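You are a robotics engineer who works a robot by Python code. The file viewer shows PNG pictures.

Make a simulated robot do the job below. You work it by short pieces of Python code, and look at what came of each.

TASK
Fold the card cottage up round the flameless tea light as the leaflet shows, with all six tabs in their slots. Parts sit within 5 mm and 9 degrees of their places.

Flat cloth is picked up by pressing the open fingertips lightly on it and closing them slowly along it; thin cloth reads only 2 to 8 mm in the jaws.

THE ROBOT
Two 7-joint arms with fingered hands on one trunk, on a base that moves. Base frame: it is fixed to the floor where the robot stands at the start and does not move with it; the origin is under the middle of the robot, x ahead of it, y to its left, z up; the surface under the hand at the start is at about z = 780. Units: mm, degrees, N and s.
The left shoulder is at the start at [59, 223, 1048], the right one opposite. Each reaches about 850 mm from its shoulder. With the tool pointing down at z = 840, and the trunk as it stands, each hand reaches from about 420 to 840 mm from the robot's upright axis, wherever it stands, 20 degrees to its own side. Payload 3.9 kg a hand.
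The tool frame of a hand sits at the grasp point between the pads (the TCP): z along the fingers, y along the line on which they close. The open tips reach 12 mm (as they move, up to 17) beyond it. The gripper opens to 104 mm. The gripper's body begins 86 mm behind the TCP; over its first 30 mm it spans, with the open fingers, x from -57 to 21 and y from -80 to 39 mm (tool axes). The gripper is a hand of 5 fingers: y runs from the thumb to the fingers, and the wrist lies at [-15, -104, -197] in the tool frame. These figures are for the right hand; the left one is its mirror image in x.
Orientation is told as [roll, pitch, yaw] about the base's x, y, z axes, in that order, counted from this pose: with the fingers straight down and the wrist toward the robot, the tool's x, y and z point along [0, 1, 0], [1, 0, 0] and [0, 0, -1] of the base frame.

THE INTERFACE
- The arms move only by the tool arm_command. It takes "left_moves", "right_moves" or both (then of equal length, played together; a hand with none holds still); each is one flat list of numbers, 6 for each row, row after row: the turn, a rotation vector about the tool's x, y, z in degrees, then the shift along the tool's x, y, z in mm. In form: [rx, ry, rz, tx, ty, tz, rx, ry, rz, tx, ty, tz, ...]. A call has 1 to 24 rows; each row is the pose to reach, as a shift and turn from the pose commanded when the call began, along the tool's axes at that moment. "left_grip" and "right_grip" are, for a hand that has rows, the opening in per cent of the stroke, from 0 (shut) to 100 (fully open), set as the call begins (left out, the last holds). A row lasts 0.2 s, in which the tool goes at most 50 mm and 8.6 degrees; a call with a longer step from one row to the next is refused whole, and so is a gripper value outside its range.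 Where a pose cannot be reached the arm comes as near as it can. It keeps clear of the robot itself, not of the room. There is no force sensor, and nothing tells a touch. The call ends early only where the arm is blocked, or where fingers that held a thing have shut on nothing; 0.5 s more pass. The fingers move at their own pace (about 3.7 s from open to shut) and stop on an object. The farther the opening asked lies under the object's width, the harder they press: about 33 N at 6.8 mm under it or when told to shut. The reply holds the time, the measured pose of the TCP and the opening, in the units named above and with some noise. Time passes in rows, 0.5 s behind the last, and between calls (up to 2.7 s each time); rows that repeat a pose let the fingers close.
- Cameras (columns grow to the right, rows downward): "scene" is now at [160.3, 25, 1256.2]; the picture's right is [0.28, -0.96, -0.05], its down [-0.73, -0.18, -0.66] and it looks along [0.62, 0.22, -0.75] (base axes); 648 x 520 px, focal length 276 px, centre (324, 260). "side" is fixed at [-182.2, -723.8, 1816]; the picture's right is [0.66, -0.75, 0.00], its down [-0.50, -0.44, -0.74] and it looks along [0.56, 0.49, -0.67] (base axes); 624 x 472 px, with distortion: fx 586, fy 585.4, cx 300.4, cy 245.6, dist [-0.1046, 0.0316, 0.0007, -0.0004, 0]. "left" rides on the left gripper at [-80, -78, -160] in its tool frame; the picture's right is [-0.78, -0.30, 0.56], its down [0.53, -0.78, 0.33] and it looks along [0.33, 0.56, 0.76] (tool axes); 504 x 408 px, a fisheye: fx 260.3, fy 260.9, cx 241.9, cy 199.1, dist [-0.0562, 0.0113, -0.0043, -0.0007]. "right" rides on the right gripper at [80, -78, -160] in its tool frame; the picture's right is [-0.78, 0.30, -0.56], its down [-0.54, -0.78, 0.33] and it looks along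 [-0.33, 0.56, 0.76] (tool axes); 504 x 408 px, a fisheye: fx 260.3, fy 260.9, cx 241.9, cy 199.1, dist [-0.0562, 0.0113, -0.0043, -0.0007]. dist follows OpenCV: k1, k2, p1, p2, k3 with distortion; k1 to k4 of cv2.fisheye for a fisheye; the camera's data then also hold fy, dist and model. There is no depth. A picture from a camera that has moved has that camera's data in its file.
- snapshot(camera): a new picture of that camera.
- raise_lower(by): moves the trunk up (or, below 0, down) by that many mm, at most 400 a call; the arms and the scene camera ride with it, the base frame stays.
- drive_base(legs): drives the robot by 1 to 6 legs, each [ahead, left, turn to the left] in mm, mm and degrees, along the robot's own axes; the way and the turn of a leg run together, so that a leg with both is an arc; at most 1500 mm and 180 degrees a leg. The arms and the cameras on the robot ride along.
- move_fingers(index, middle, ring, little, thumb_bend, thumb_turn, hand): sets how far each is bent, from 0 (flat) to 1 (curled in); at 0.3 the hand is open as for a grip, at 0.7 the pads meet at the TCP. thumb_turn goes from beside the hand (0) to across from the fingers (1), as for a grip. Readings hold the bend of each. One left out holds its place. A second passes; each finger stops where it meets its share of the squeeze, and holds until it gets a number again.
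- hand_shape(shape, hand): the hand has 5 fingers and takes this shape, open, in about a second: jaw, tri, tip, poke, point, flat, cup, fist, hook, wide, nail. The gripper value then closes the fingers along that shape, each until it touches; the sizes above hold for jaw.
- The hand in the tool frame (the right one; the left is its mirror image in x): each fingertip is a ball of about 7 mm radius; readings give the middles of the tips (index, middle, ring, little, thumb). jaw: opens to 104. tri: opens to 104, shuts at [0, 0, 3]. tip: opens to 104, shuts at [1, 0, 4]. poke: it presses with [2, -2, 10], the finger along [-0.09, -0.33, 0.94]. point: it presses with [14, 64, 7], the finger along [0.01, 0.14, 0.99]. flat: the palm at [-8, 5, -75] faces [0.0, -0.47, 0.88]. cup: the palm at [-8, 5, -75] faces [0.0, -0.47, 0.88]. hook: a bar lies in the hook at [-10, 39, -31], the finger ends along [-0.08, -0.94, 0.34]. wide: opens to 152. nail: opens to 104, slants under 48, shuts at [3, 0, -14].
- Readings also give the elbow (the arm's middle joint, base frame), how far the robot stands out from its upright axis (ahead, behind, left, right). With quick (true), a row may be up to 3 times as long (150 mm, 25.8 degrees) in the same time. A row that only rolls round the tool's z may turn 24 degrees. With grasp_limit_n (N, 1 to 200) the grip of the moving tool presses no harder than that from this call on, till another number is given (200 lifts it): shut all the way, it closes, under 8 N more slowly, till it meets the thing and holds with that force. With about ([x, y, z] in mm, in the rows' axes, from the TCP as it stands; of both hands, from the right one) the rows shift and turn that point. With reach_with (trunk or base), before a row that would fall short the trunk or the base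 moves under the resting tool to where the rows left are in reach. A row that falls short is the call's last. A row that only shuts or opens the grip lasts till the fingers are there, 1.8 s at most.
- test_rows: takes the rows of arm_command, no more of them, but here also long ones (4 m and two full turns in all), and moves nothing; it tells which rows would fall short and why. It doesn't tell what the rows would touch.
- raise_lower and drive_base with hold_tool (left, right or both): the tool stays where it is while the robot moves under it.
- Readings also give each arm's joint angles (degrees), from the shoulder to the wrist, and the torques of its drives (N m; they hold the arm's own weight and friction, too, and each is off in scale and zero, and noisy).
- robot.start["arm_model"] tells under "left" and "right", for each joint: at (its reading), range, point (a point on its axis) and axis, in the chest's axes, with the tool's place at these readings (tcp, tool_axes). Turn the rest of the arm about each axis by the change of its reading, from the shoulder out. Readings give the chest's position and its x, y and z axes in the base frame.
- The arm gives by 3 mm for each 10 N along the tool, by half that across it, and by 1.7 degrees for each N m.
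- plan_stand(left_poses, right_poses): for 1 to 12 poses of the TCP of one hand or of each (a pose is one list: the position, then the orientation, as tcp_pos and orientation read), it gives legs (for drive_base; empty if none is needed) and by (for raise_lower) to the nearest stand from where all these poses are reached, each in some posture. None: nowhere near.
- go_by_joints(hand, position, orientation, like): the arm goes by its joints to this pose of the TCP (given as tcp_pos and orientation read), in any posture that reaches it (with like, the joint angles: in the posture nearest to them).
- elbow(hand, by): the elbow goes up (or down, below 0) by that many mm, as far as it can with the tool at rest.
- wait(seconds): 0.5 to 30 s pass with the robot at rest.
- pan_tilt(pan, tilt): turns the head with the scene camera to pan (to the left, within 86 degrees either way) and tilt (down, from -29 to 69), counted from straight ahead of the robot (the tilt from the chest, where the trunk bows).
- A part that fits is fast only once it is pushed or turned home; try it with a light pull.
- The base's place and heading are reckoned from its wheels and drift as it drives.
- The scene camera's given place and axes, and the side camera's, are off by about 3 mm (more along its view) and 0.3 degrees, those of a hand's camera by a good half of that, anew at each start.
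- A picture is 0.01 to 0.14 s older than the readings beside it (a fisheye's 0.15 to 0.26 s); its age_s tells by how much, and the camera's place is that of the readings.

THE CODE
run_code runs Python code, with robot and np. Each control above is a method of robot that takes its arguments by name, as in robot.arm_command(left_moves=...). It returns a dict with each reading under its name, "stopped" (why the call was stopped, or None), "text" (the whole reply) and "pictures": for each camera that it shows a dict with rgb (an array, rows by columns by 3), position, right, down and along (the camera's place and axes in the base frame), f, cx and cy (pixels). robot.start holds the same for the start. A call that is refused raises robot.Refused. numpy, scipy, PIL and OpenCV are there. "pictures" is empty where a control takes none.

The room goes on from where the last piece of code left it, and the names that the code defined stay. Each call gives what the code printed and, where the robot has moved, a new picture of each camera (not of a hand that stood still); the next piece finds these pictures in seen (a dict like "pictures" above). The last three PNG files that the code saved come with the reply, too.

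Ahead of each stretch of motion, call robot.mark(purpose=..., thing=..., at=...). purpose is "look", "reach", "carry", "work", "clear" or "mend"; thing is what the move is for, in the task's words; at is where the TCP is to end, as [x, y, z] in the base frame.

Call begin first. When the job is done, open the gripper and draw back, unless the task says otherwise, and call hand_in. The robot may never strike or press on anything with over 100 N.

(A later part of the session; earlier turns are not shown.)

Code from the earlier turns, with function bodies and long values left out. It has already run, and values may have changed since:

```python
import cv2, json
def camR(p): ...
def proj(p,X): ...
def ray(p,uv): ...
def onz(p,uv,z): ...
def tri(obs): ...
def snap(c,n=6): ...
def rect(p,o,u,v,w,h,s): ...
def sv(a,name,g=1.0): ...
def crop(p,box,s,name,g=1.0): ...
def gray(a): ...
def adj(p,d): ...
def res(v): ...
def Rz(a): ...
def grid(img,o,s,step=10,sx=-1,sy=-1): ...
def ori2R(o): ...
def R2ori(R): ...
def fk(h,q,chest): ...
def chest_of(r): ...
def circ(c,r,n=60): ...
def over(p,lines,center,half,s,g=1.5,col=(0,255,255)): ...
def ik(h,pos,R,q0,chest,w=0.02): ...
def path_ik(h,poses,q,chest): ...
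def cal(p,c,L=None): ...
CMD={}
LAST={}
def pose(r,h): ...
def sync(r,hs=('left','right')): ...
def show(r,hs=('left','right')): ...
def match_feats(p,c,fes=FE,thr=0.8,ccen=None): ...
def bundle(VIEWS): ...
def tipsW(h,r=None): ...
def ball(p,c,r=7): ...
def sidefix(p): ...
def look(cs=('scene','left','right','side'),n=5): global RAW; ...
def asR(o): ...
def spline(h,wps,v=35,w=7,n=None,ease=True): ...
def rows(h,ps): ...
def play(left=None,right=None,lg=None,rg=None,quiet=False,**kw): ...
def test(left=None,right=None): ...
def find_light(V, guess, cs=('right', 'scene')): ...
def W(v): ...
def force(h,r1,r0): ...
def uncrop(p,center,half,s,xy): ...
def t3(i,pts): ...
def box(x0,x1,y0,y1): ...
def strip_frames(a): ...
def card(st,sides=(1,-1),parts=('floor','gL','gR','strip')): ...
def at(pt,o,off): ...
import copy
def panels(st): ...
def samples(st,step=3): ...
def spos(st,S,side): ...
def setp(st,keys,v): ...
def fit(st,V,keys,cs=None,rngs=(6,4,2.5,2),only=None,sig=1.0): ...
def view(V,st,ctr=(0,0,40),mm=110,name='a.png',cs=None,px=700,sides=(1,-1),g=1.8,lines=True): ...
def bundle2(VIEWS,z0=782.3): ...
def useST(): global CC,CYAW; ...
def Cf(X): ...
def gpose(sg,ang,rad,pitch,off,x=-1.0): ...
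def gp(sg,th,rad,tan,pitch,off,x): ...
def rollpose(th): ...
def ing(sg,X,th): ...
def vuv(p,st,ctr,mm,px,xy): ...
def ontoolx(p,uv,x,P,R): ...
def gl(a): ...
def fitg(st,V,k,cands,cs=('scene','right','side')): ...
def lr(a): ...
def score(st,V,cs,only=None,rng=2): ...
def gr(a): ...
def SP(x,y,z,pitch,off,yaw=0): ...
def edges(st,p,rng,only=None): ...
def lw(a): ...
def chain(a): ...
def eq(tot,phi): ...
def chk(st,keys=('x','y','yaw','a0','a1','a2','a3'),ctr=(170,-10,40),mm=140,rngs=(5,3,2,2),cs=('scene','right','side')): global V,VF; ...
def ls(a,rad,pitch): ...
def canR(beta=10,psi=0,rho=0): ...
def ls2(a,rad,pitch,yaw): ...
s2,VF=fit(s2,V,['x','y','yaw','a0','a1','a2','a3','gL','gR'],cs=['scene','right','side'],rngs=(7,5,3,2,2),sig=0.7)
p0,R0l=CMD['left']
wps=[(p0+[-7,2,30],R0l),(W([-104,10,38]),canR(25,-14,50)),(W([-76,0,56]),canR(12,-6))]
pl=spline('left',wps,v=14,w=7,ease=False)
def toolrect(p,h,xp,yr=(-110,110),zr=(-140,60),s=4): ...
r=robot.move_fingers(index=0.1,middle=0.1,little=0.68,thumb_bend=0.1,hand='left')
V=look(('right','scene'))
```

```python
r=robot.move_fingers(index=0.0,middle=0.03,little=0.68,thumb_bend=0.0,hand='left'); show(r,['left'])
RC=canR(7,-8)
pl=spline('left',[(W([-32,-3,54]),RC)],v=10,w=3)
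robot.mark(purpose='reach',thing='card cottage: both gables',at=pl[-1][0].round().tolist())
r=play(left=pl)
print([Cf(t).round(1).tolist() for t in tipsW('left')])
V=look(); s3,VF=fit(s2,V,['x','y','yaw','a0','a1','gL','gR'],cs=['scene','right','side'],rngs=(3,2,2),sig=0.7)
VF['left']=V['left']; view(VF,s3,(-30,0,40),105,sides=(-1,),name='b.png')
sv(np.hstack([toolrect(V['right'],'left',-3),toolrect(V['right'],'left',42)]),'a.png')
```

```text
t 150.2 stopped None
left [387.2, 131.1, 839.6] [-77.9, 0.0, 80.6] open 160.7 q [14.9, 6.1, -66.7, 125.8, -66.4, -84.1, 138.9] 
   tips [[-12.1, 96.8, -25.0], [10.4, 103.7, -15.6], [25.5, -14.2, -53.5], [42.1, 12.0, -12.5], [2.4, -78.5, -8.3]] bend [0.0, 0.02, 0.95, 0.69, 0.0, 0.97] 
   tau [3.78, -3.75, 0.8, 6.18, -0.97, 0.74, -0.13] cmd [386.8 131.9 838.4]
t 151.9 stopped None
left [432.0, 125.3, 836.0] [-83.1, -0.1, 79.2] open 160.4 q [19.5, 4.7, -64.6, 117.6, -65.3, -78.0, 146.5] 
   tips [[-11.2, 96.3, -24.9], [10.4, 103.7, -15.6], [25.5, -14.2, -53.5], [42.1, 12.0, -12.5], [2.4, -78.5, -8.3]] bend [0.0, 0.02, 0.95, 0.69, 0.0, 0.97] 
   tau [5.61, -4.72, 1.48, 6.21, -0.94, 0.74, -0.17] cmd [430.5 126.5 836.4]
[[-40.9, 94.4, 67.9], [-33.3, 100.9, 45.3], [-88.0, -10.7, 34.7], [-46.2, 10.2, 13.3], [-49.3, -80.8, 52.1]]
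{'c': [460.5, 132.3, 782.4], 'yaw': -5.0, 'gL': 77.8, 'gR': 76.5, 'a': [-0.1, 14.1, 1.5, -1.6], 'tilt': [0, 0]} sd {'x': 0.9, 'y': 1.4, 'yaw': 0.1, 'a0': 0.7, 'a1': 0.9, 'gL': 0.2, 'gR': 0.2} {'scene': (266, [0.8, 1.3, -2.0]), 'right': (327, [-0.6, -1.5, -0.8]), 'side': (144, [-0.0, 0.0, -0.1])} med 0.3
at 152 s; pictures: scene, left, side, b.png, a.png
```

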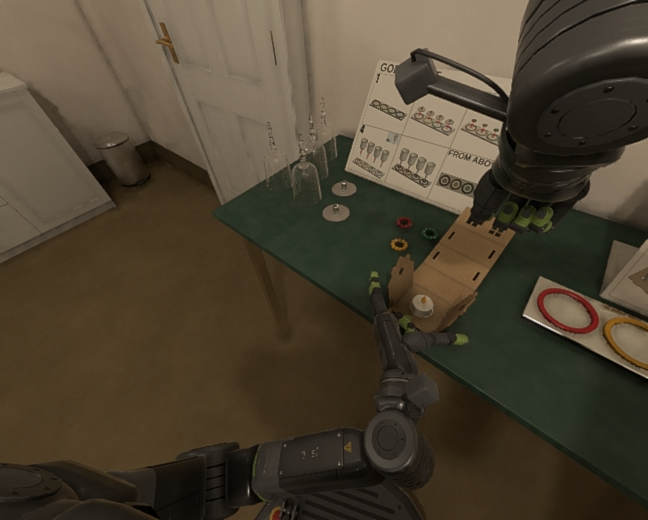

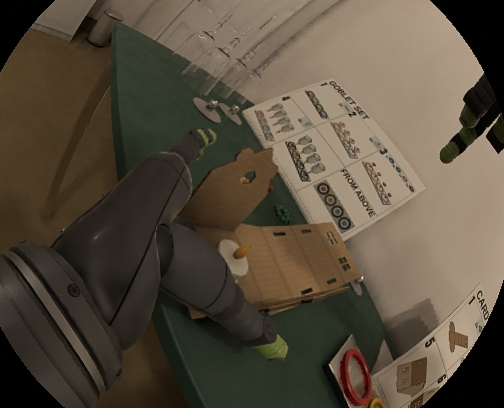

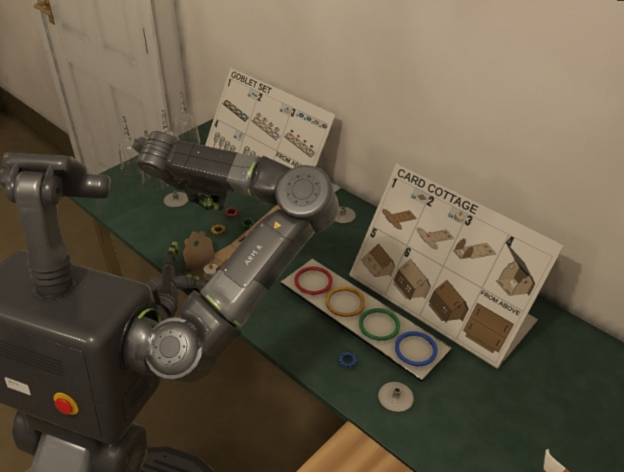

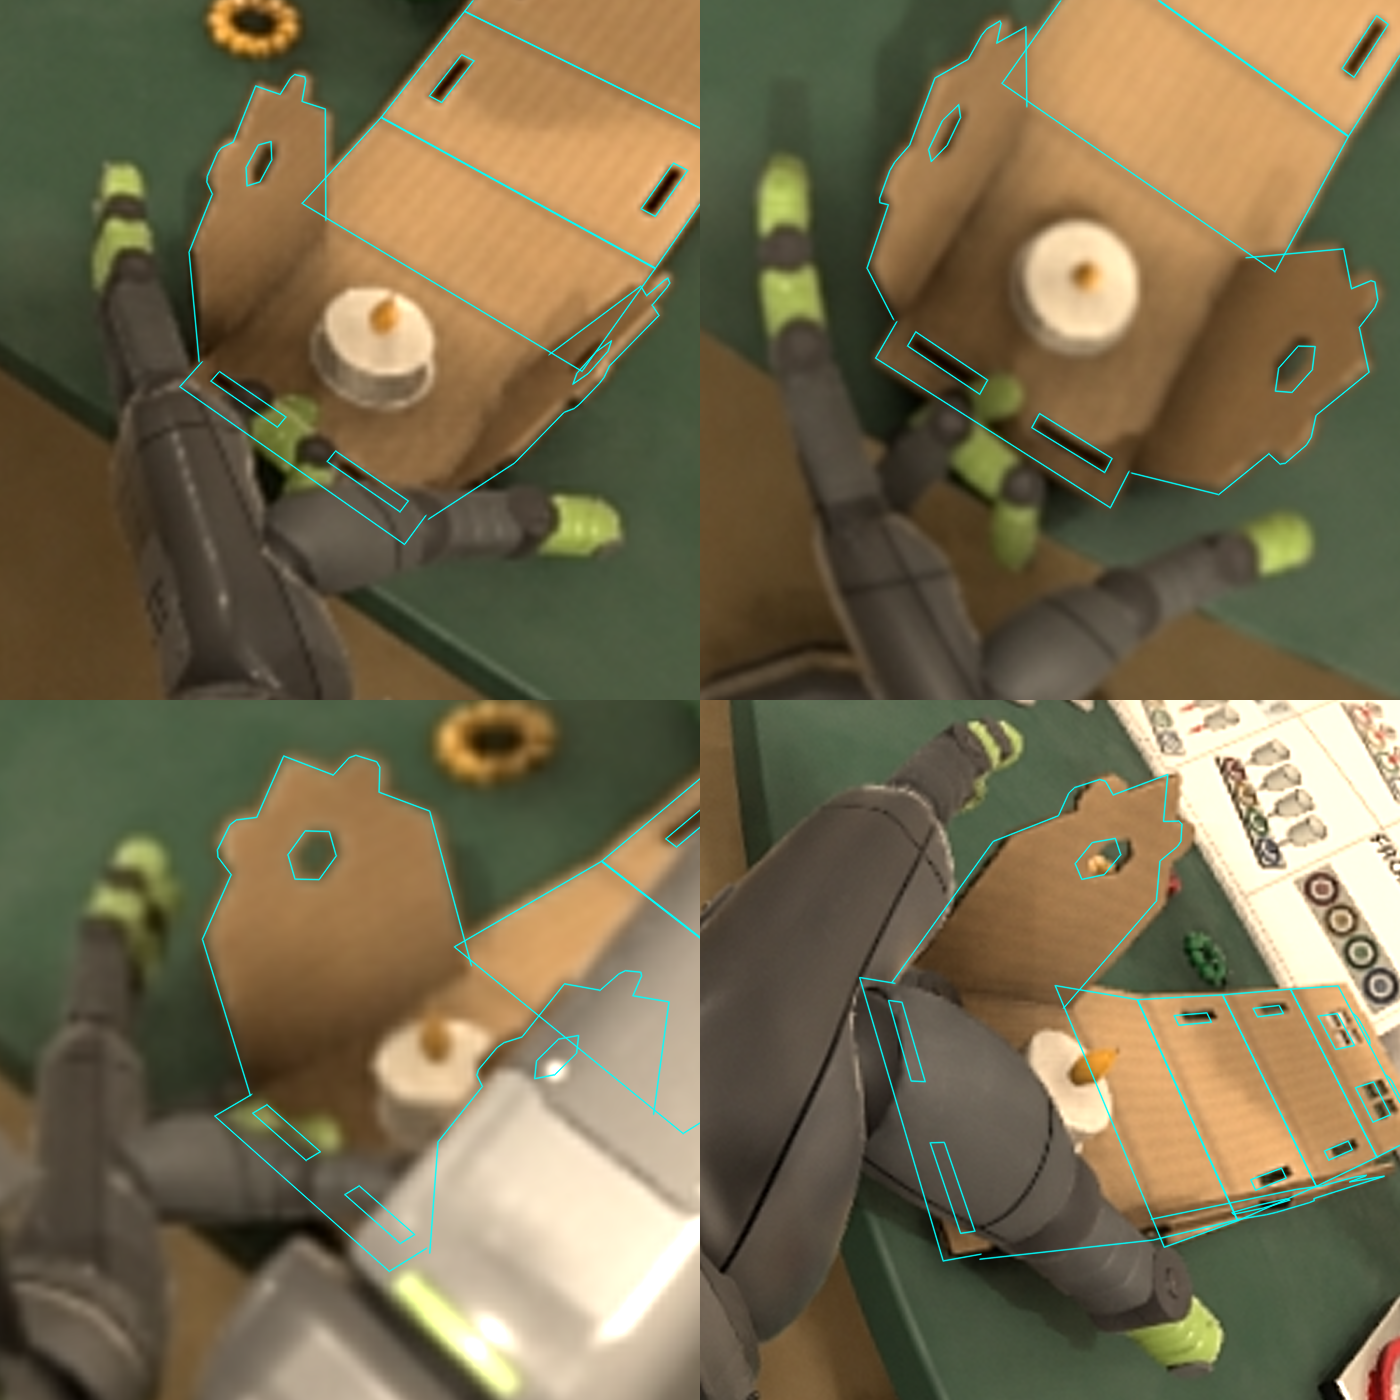

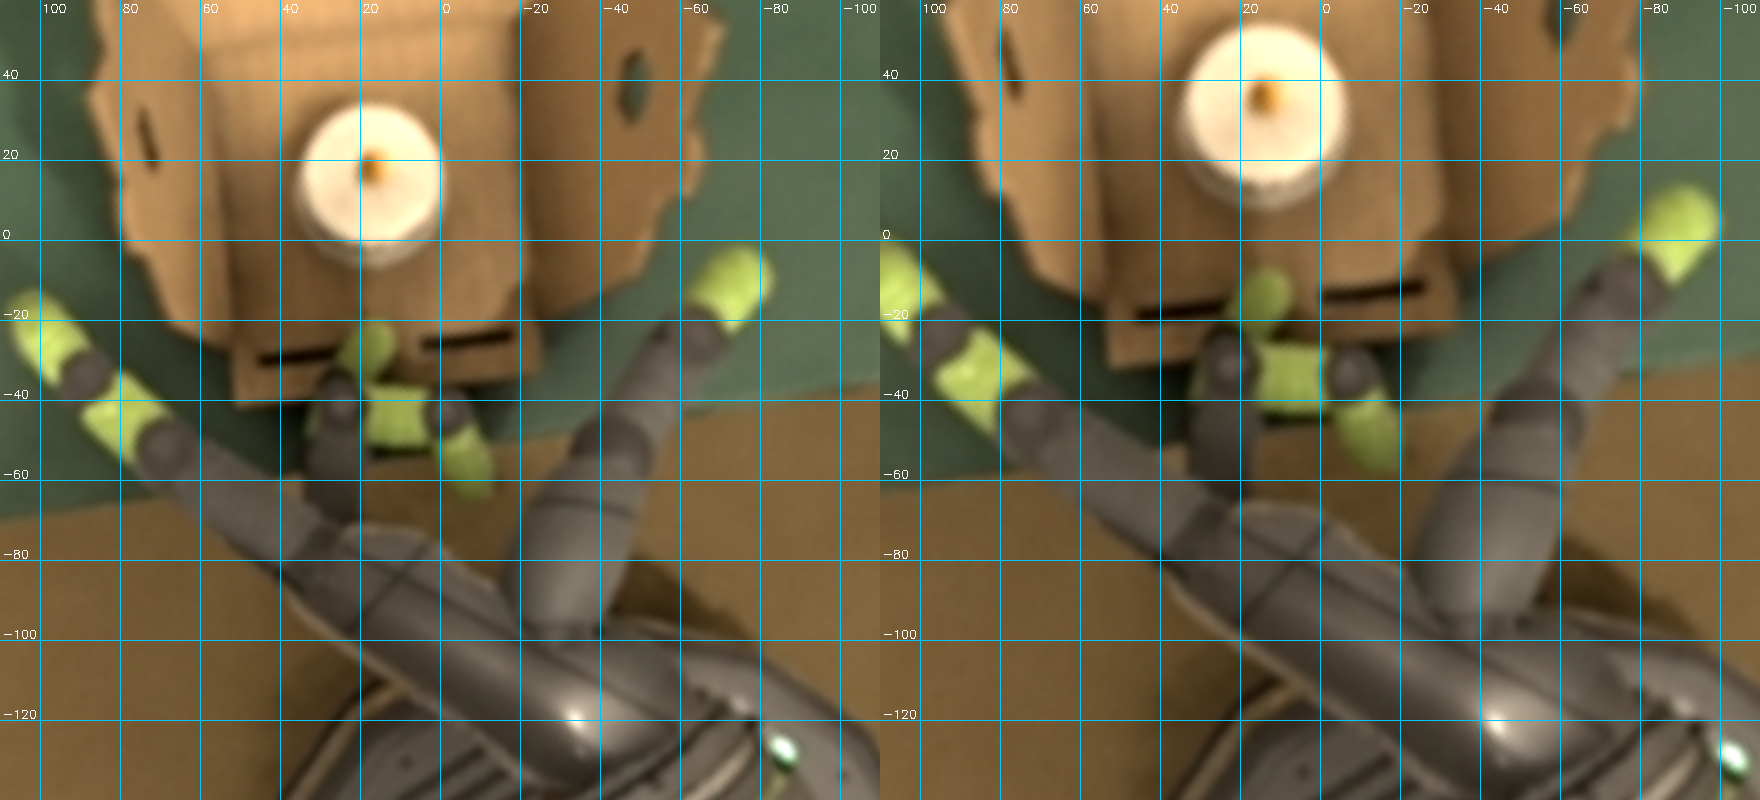

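```python
ST=s3; useST()
Pm,Rm_=pose(LAST,'left'); P=Pm+Rm_@[-3,-48,-8.5]
RC=canR(7,-10); pn=at(P,RC,[-3,-51,-17])[0]; pn[2]=Pm[2]
d=pn-Pm; print(d.round(1),[Cf(pn+RC@t).round(1).tolist() for t in np.array(LAST['left_fingertips'])])
pc=CMD['left'][0]+d
pl=spline('left',[(pc+[0,0,-2.5],RC),(pc+[0,0,-10],RC)],v=3,w=1.5)
robot.mark(purpose='reach',thing='card cottage: floor and gables',at=pl[-1][0].round().tolist())
rL0=dict(LAST)
r=play(left=pl)
print([Cf(t).round(1).tolist() for t in tipsW('left')], force('left',LAST,rL0))
V=look(); s3,VF=fit(s3,V,['x','y','yaw','a0','a1','gL','gR'],cs=['scene','right','side'],rngs=(3,2,2),sig=0.7)
VF['left']=V['left']; view(VF,s3,(-30,0,40),105,sides=(-1,),name='b.png',lines=False)
sv(np.hstack([toolrect(V['right'],'left',-8),toolrect(V['right'],'left',42)]),'a.png')
```

```text
[12.2 -0.7  0. ] [[-21.8, 89.8, 67.8], [-14.0, 96.0, 45.2], [-73.4, -13.3, 34.8], [-30.7, 5.8, 13.3], [-37.6, -84.9, 52.2]]
t 153.9 stopped None
left [443.0, 126.0, 830.3] [-82.6, -0.6, 75.1] open 160.4 q [21.5, 7.3, -63.8, 117.1, -60.7, -74.1, 147.1] 
   tips [[-11.2, 96.3, -24.9], [10.4, 103.7, -15.6], [25.5, -14.2, -53.5], [40.3, 11.6, -11.6], [2.4, -78.5, -8.3]] bend [0.0, 0.02, 0.95, 0.68, 0.0, 0.97] 
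   tau [2.48, -2.18, 0.6, 3.55, 0.37, -0.42, -0.11] cmd [442.8 125.8 826.4]
[[-23.3, 90.9, 63.2], [-15.6, 97.3, 40.7], [-74.8, -12.0, 29.4], [-31.3, 6.9, 9.6], [-38.8, -83.7, 45.8]] [-2.5  1.  -7.6]
{'c': [458.8, 132.4, 782.4], 'yaw': -5.0, 'gL': 77.7, 'gR': 76.3, 'a': [3.3, 12.8, 1.5, -1.6], 'tilt': [0, 0]} sd {'x': 1.0, 'y': 1.2, 'yaw': 0.1, 'a0': 0.7, 'a1': 0.9, 'gL': 0.2, 'gR': 0.2} {'scene': (252, [0.9, 0.9, -0.6]), 'right': (313, [-0.9, -1.3, 0.3]), 'side': (129, [0.0, 0.1, 0.0])} med 0.22
at 154 s; pictures: scene, left, side, b.png, a.png
```

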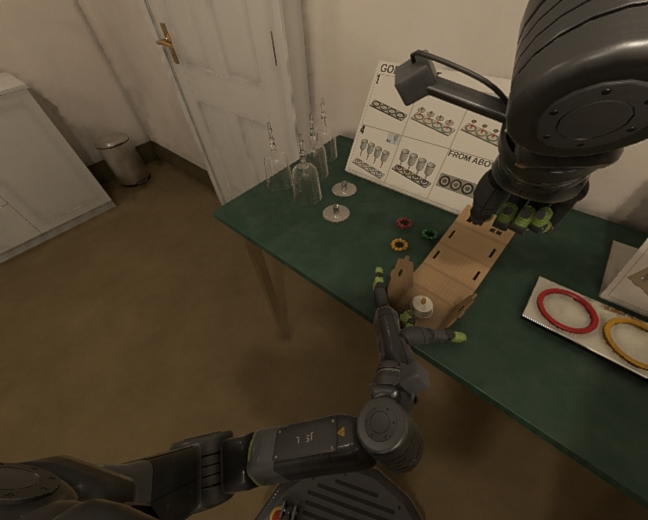

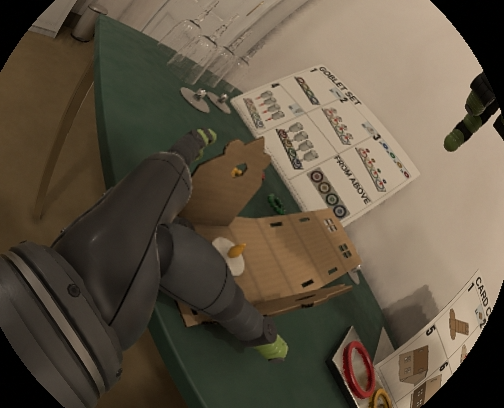

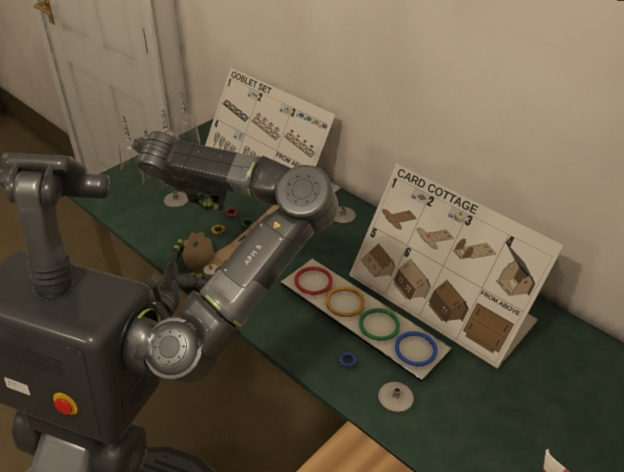

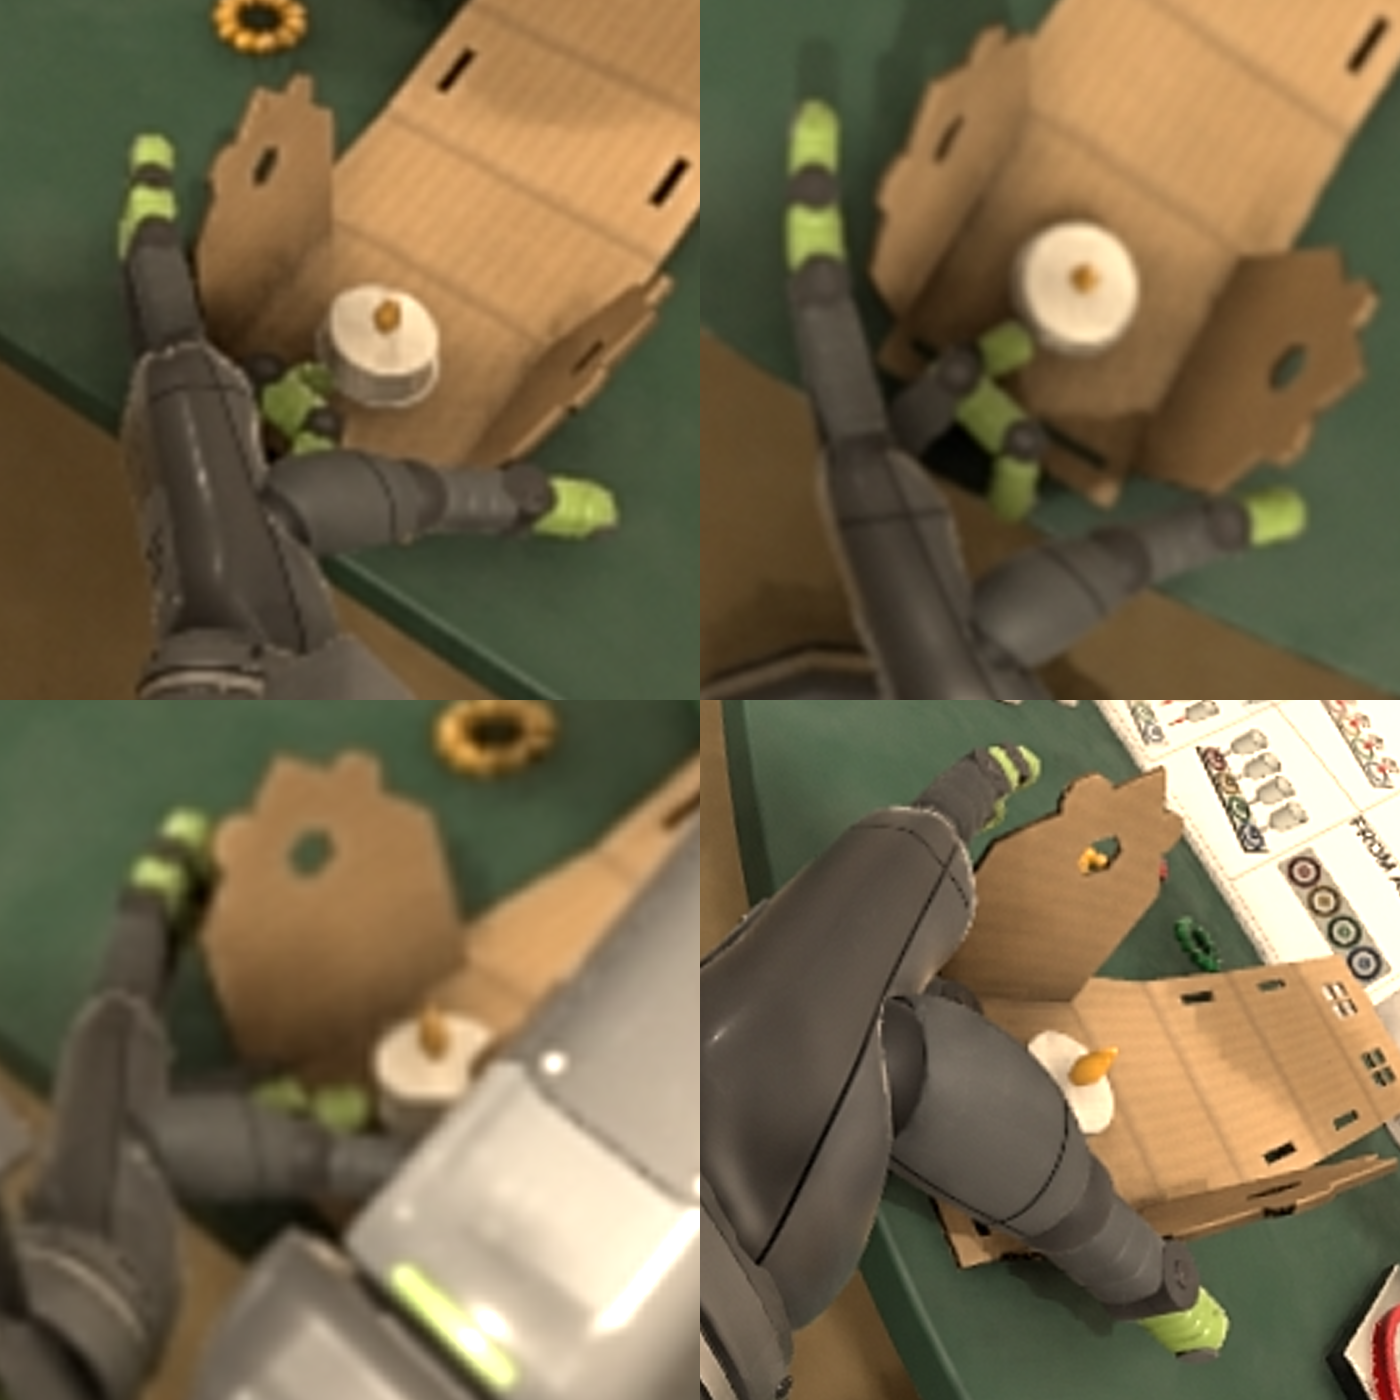

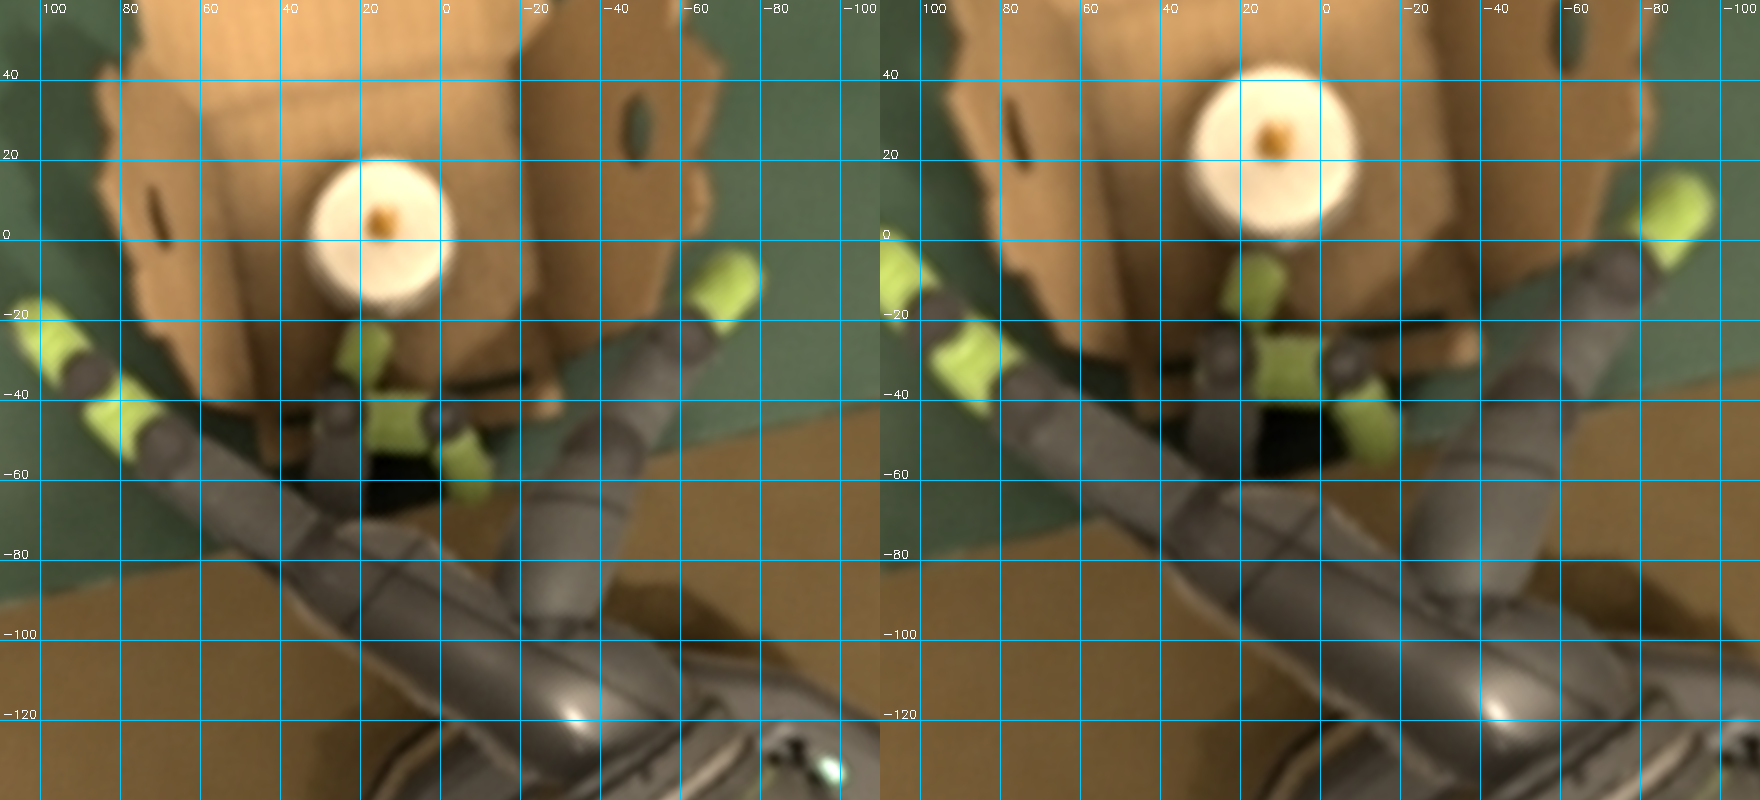

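```python
robot.mark(purpose='work',thing='card cottage: both gables',at=CMD['left'][0].round().tolist())
r=robot.move_fingers(index=0.11,thumb_bend=0.31,hand='left'); show(r,['left'])
def gchk(st,gl,gr,cs=('scene','right','side'),keys=('x','y','yaw','gL','gR'),ctr=(-20,0,45),mm=100):
    global V,VF
    V=look(); s=copy.deepcopy(st); s['gL']=gl; s['gR']=gr
    s,VF=fit(s,V,list(keys),cs=list(cs),rngs=(6,4,3,2,2),sig=0.7)
    for c in V: VF.setdefault(c,V[c])
    view(VF,s,ctr,mm,sides=(1,-1),name='a.png'); return s
s4=gchk(s3,85,83)
```

```text
t 155.2 stopped None
left [442.3, 123.7, 830.2] [-82.6, -0.5, 75.0] open 131.0 q [21.5, 7.2, -63.9, 117.1, -60.7, -74.2, 147.0] 
   tips [[-8.6, 85.3, -12.6], [10.4, 103.7, -15.6], [25.5, -14.2, -53.5], [38.6, 12.7, -12.2], [-0.1, -60.5, 2.3]] bend [0.09, 0.02, 0.95, 0.69, 0.29, 0.97] 
   tau [2.89, -1.49, 1.89, 3.09, -0.1, -0.7, -0.1] cmd [442.8 125.8 826.4]
{'c': [459.7, 133.9, 782.4], 'yaw': -5.2, 'gL': 86.8, 'gR': 88.2, 'a': [3.3, 12.8, 1.5, -1.6], 'tilt': [0, 0]} sd {'x': 0.7, 'y': 1.4, 'yaw': 0.1, 'gL': 0.2, 'gR': 0.2} {'scene': (253, [0.1, 1.1, 0.5]), 'right': (266, [-0.2, -1.5, 0.0]), 'side': (142, [0.0, 0.0, 0.1])} med 0.34
at 155 s; pictures: scene, left, side, a.png
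```

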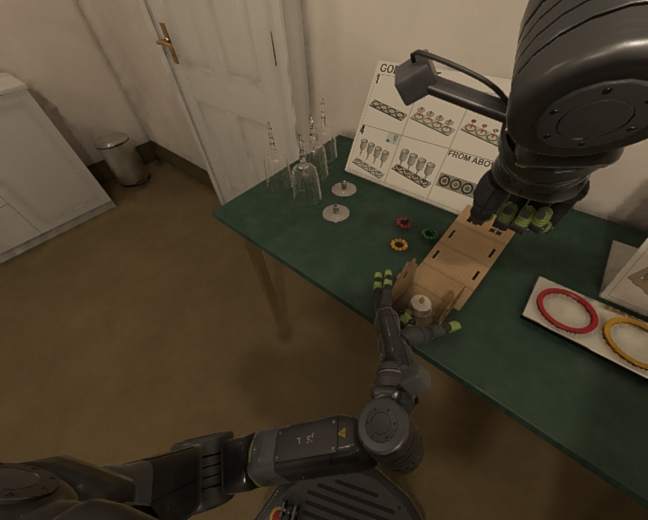

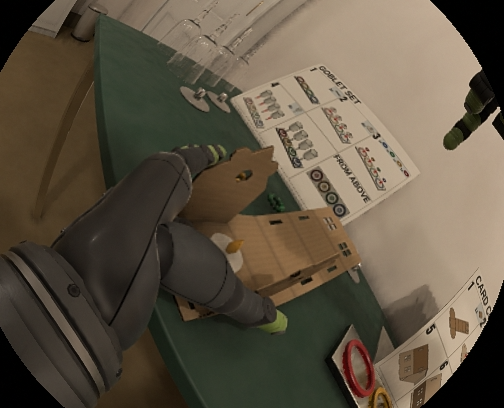

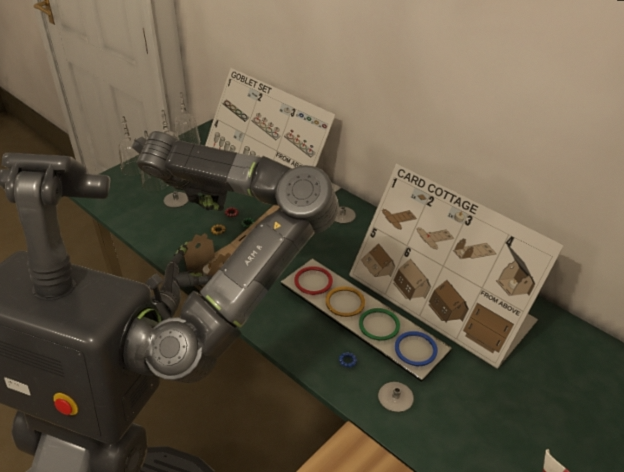

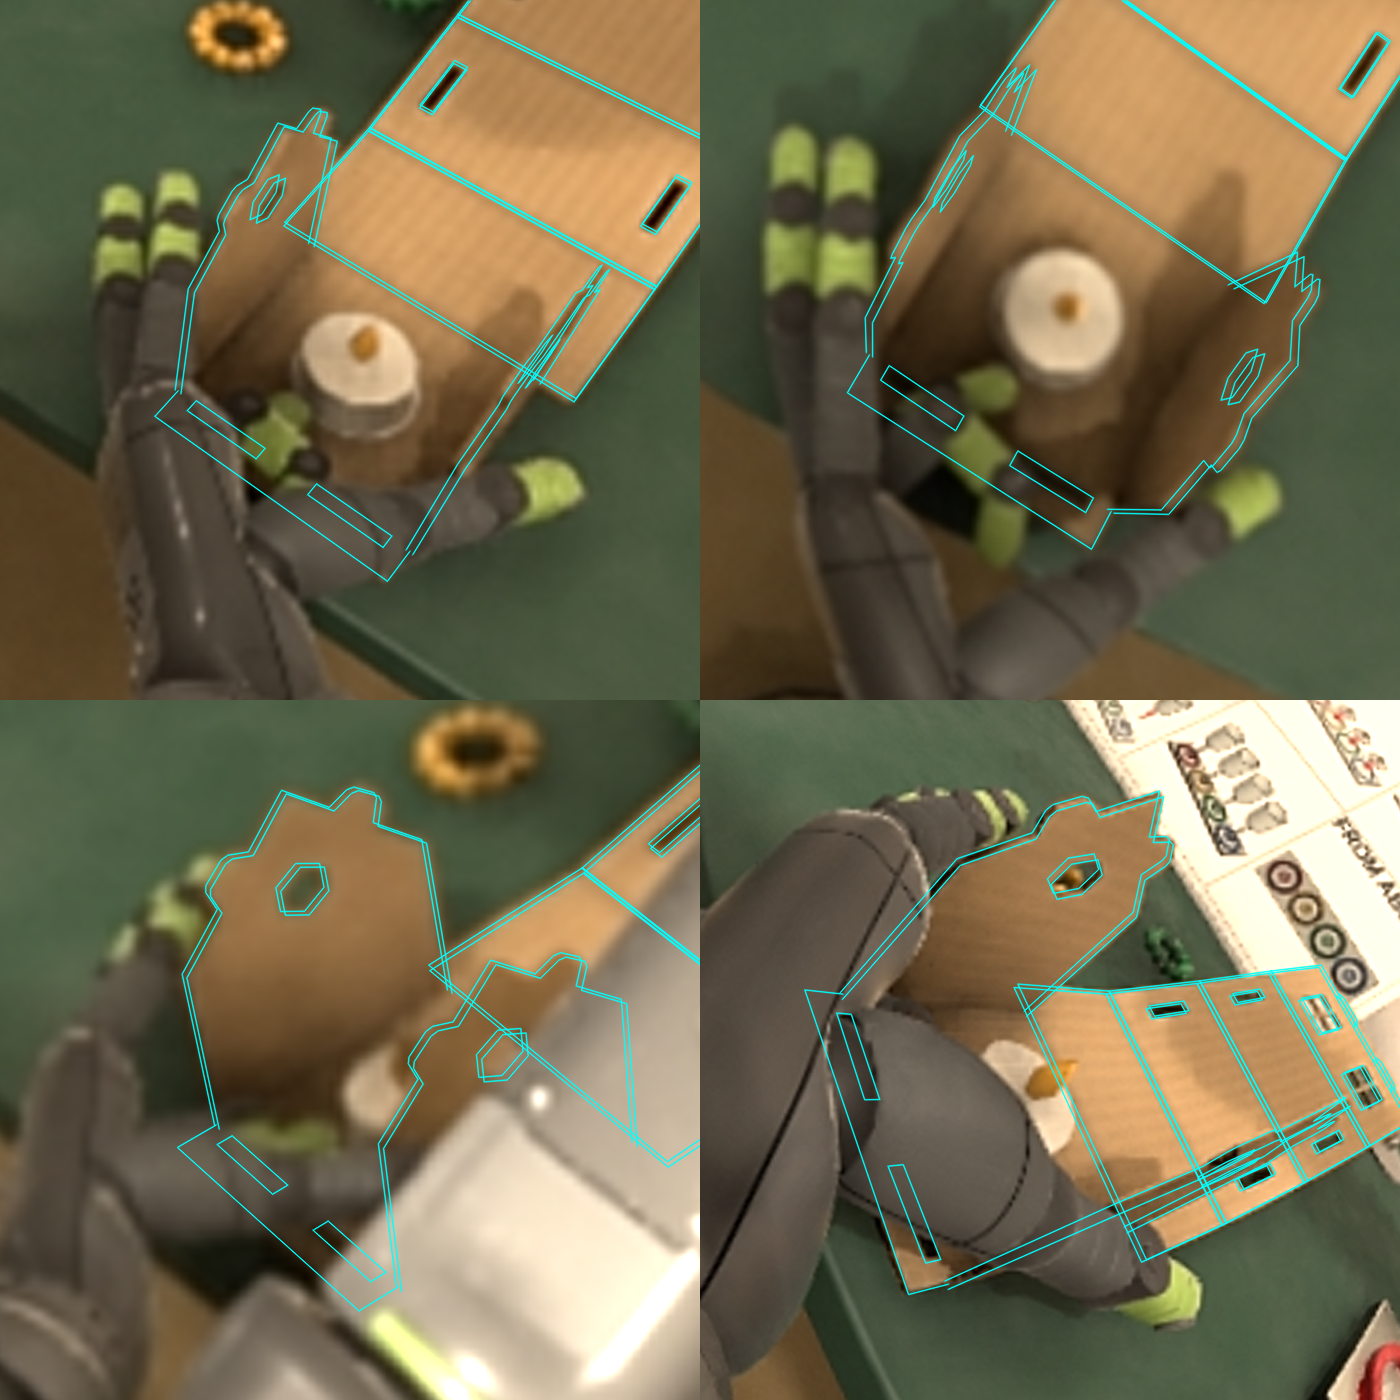

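```python
r=robot.move_fingers(index=0.14,thumb_bend=0.325,hand='left'); show(r,['left'])
s4=gchk(s4,89.5,89.5)
s4b,_=fit(s4,V,['x','y','yaw','gL','gR'],cs=['scene','left','side'],rngs=(3,2,2),sig=0.7)
s4b,_=fit(s4,V,['x','y','yaw','gL','gR'],cs=['scene','left','side','right'],rngs=(3,2,2),sig=0.7)
```

```text
t 156.7 stopped None
left [443.2, 125.7, 828.9] [-82.6, -0.3, 75.3] open 128.7 q [21.3, 7.3, -63.9, 117.0, -60.9, -74.2, 147.5] 
   tips [[-10.0, 84.8, -12.1], [10.4, 103.7, -15.6], [25.5, -14.2, -53.5], [40.4, 20.6, -10.9], [-0.6, -57.9, 2.1]] bend [0.1, 0.02, 0.95, 0.61, 0.31, 0.97] 
   tau [4.21, -2.89, 0.6, 5.15, 0.05, 0.55, -0.06] cmd [442.8 125.8 826.4]
{'c': [458.2, 132.3, 782.4], 'yaw': -6.4, 'gL': 91.1, 'gR': 92.8, 'a': [3.3, 12.8, 1.5, -1.6], 'tilt': [0, 0]} sd {'x': 1.0, 'y': 1.1, 'yaw': 0.1, 'gL': 0.3, 'gR': 0.2} {'scene': (212, [0.7, -0.7, -1.8]), 'right': (266, [-0.6, 0.4, -0.8]), 'side': (135, [-0.1, 0.1, -0.1])} med 0.38
{'c': [459.2, 132.8, 782.4], 'yaw': -6.5, 'gL': 89.4, 'gR': 92.1, 'a': [3.3, 12.8, 1.5, -1.6], 'tilt': [0, 0]} sd {'x': 1.1, 'y': 0.7, 'yaw': 0.1, 'gL': 0.3, 'gR': 0.2} {'scene': (205, [1.0, 0.2, -0.6]), 'left': (258, [-0.9, -0.3, 1.0]), 'side': (136, [-0.0, 0.1, 0.0])} med 0.35
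{'c': [458.8, 132.8, 782.4], 'yaw': -6.5, 'gL': 90.5, 'gR': 92.1, 'a': [3.3, 12.8, 1.5, -1.6], 'tilt': [0, 0]} sd {'x': 0.7, 'y': 0.7, 'yaw': 0.1, 'gL': 0.2, 'gR': 0.2} {'scene': (209, [1.4, -0.1, -1.0]), 'left': (257, [-0.5, -0.6, 0.0]), 'side': (135, [-0.0, 0.1, -0.0]), 'right': (267, [-0.2, 0.7, -0.0])} med 0.39
at 158 s; pictures: scene, left, side, a.png
```

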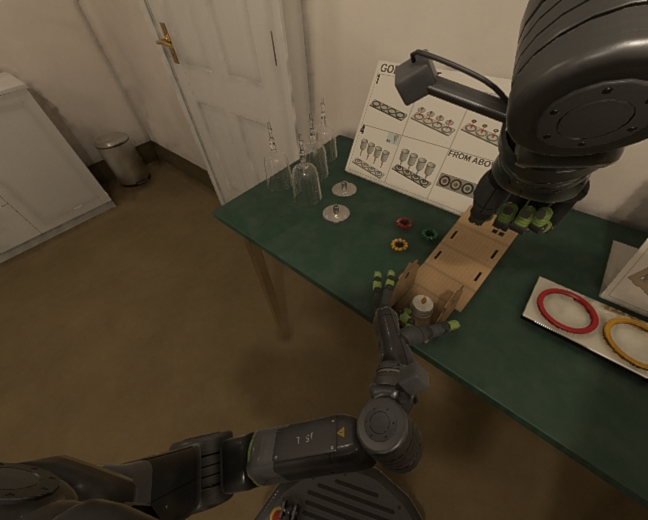

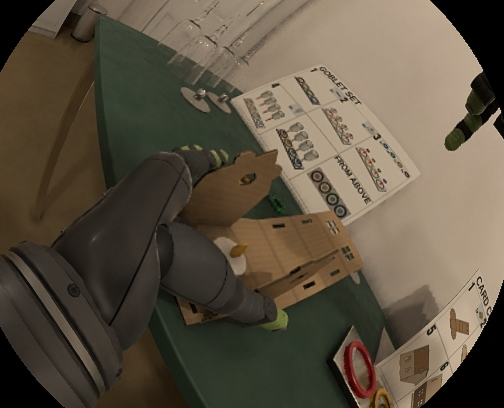

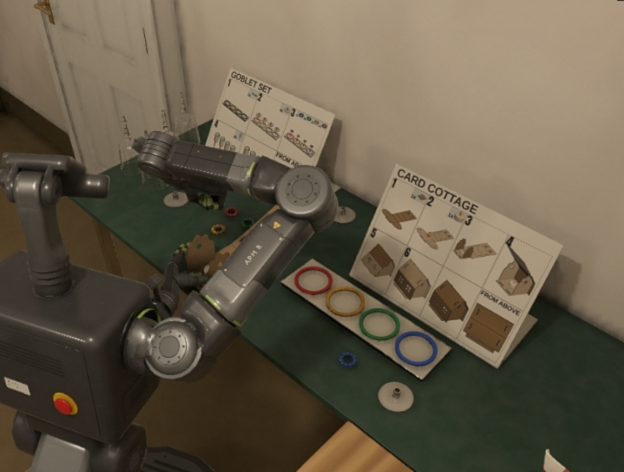

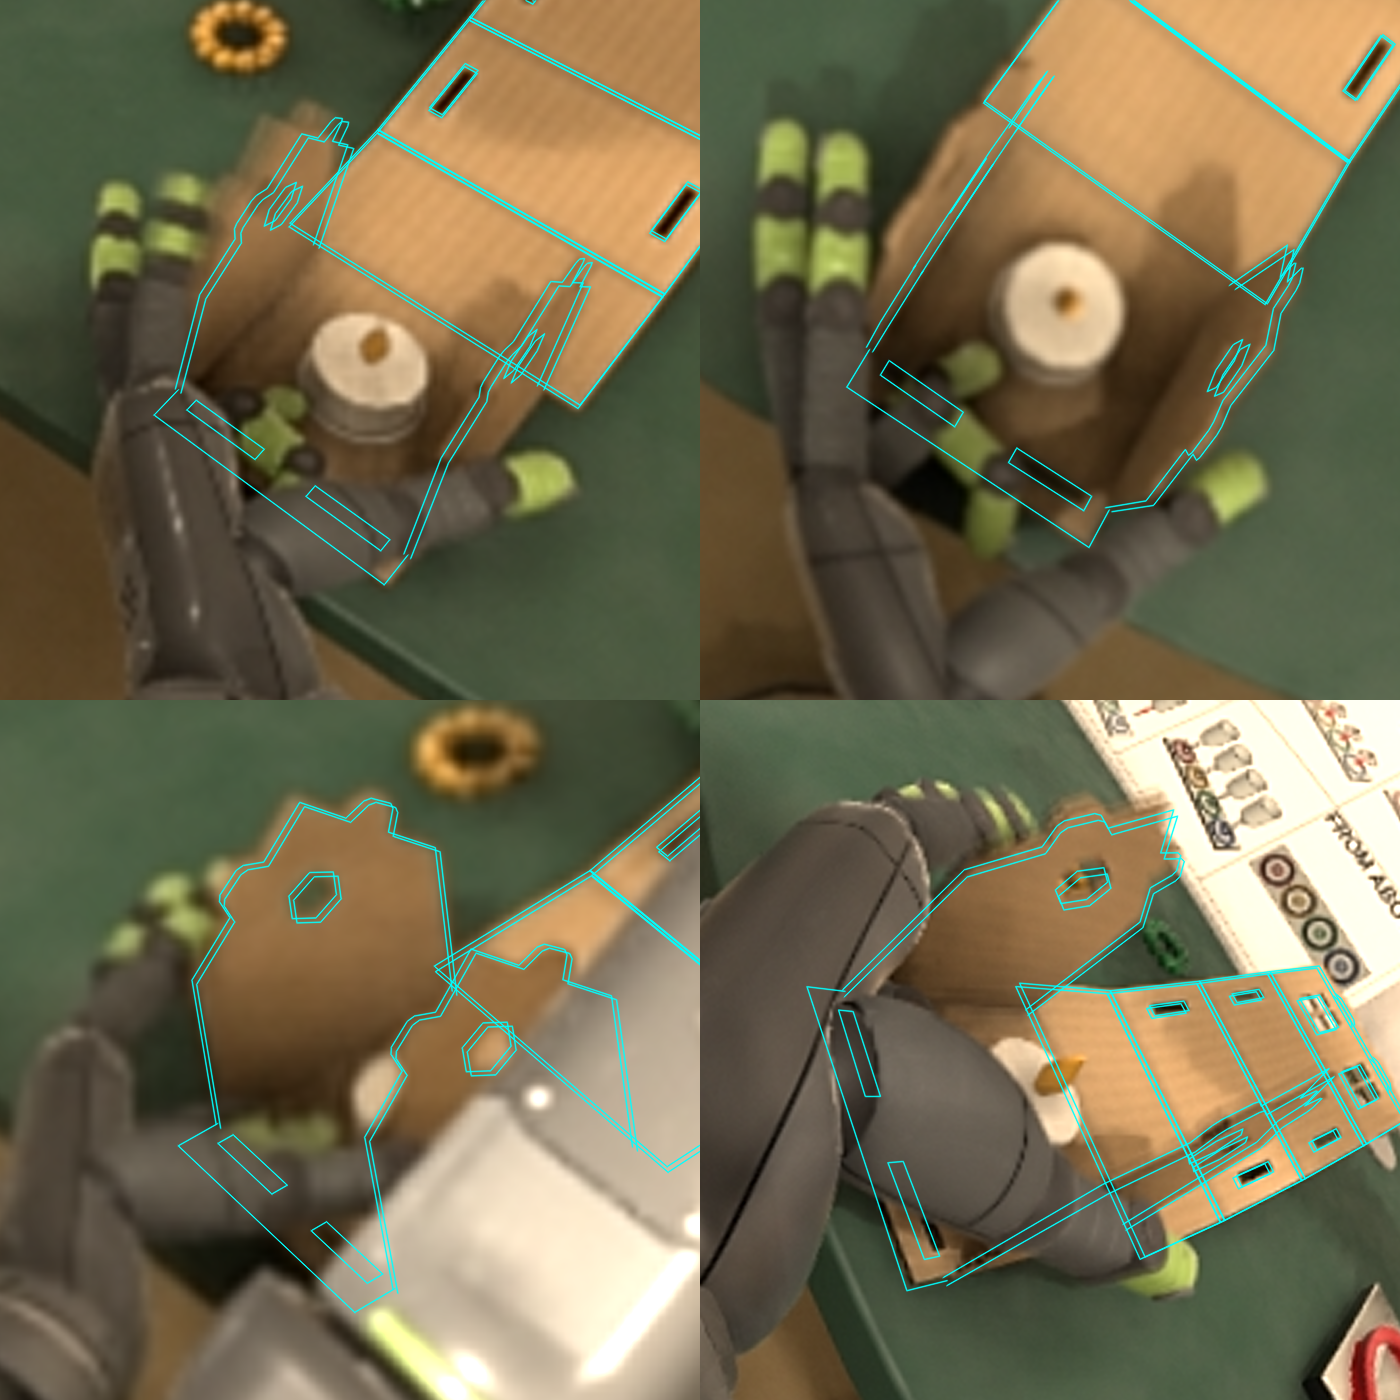

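```python
ims=[]
for i in range(6):
    r=robot.snapshot(camera='right'); p=r['pictures']['right']; 
    if i==0: print(r['text'][:300], p.keys())
    ims.append(cv2.resize(np.clip(p['rgb'][160:320,80:240]*1.8,0,255).astype(np.uint8),(560,560),interpolation=cv2.INTER_CUBIC))
sv(np.vstack([np.hstack(ims[:3]),np.hstack(ims[3:])]),'b.png')
s4=gchk(s4,86,92)
```

```text
taken dict_keys(['position', 'right', 'down', 'along', 'f', 'cx', 'cy', 'fy', 'dist', 'model', 'age_s', 'rgb'])
{'c': [460.0, 132.9, 782.4], 'yaw': -6.3, 'gL': 85.5, 'gR': 92.1, 'a': [3.3, 12.8, 1.5, -1.6], 'tilt': [0, 0]} sd {'x': 0.8, 'y': 1.5, 'yaw': 0.1, 'gL': 0.2, 'gR': 0.2} {'scene': (230, [-0.3, 1.1, -0.2]), 'right': (260, [0.3, -1.7, -1.1]), 'side': (130, [-0.0, 0.1, 0.2])} med 0.32
at 158 s; pictures: b.png, a.png
```

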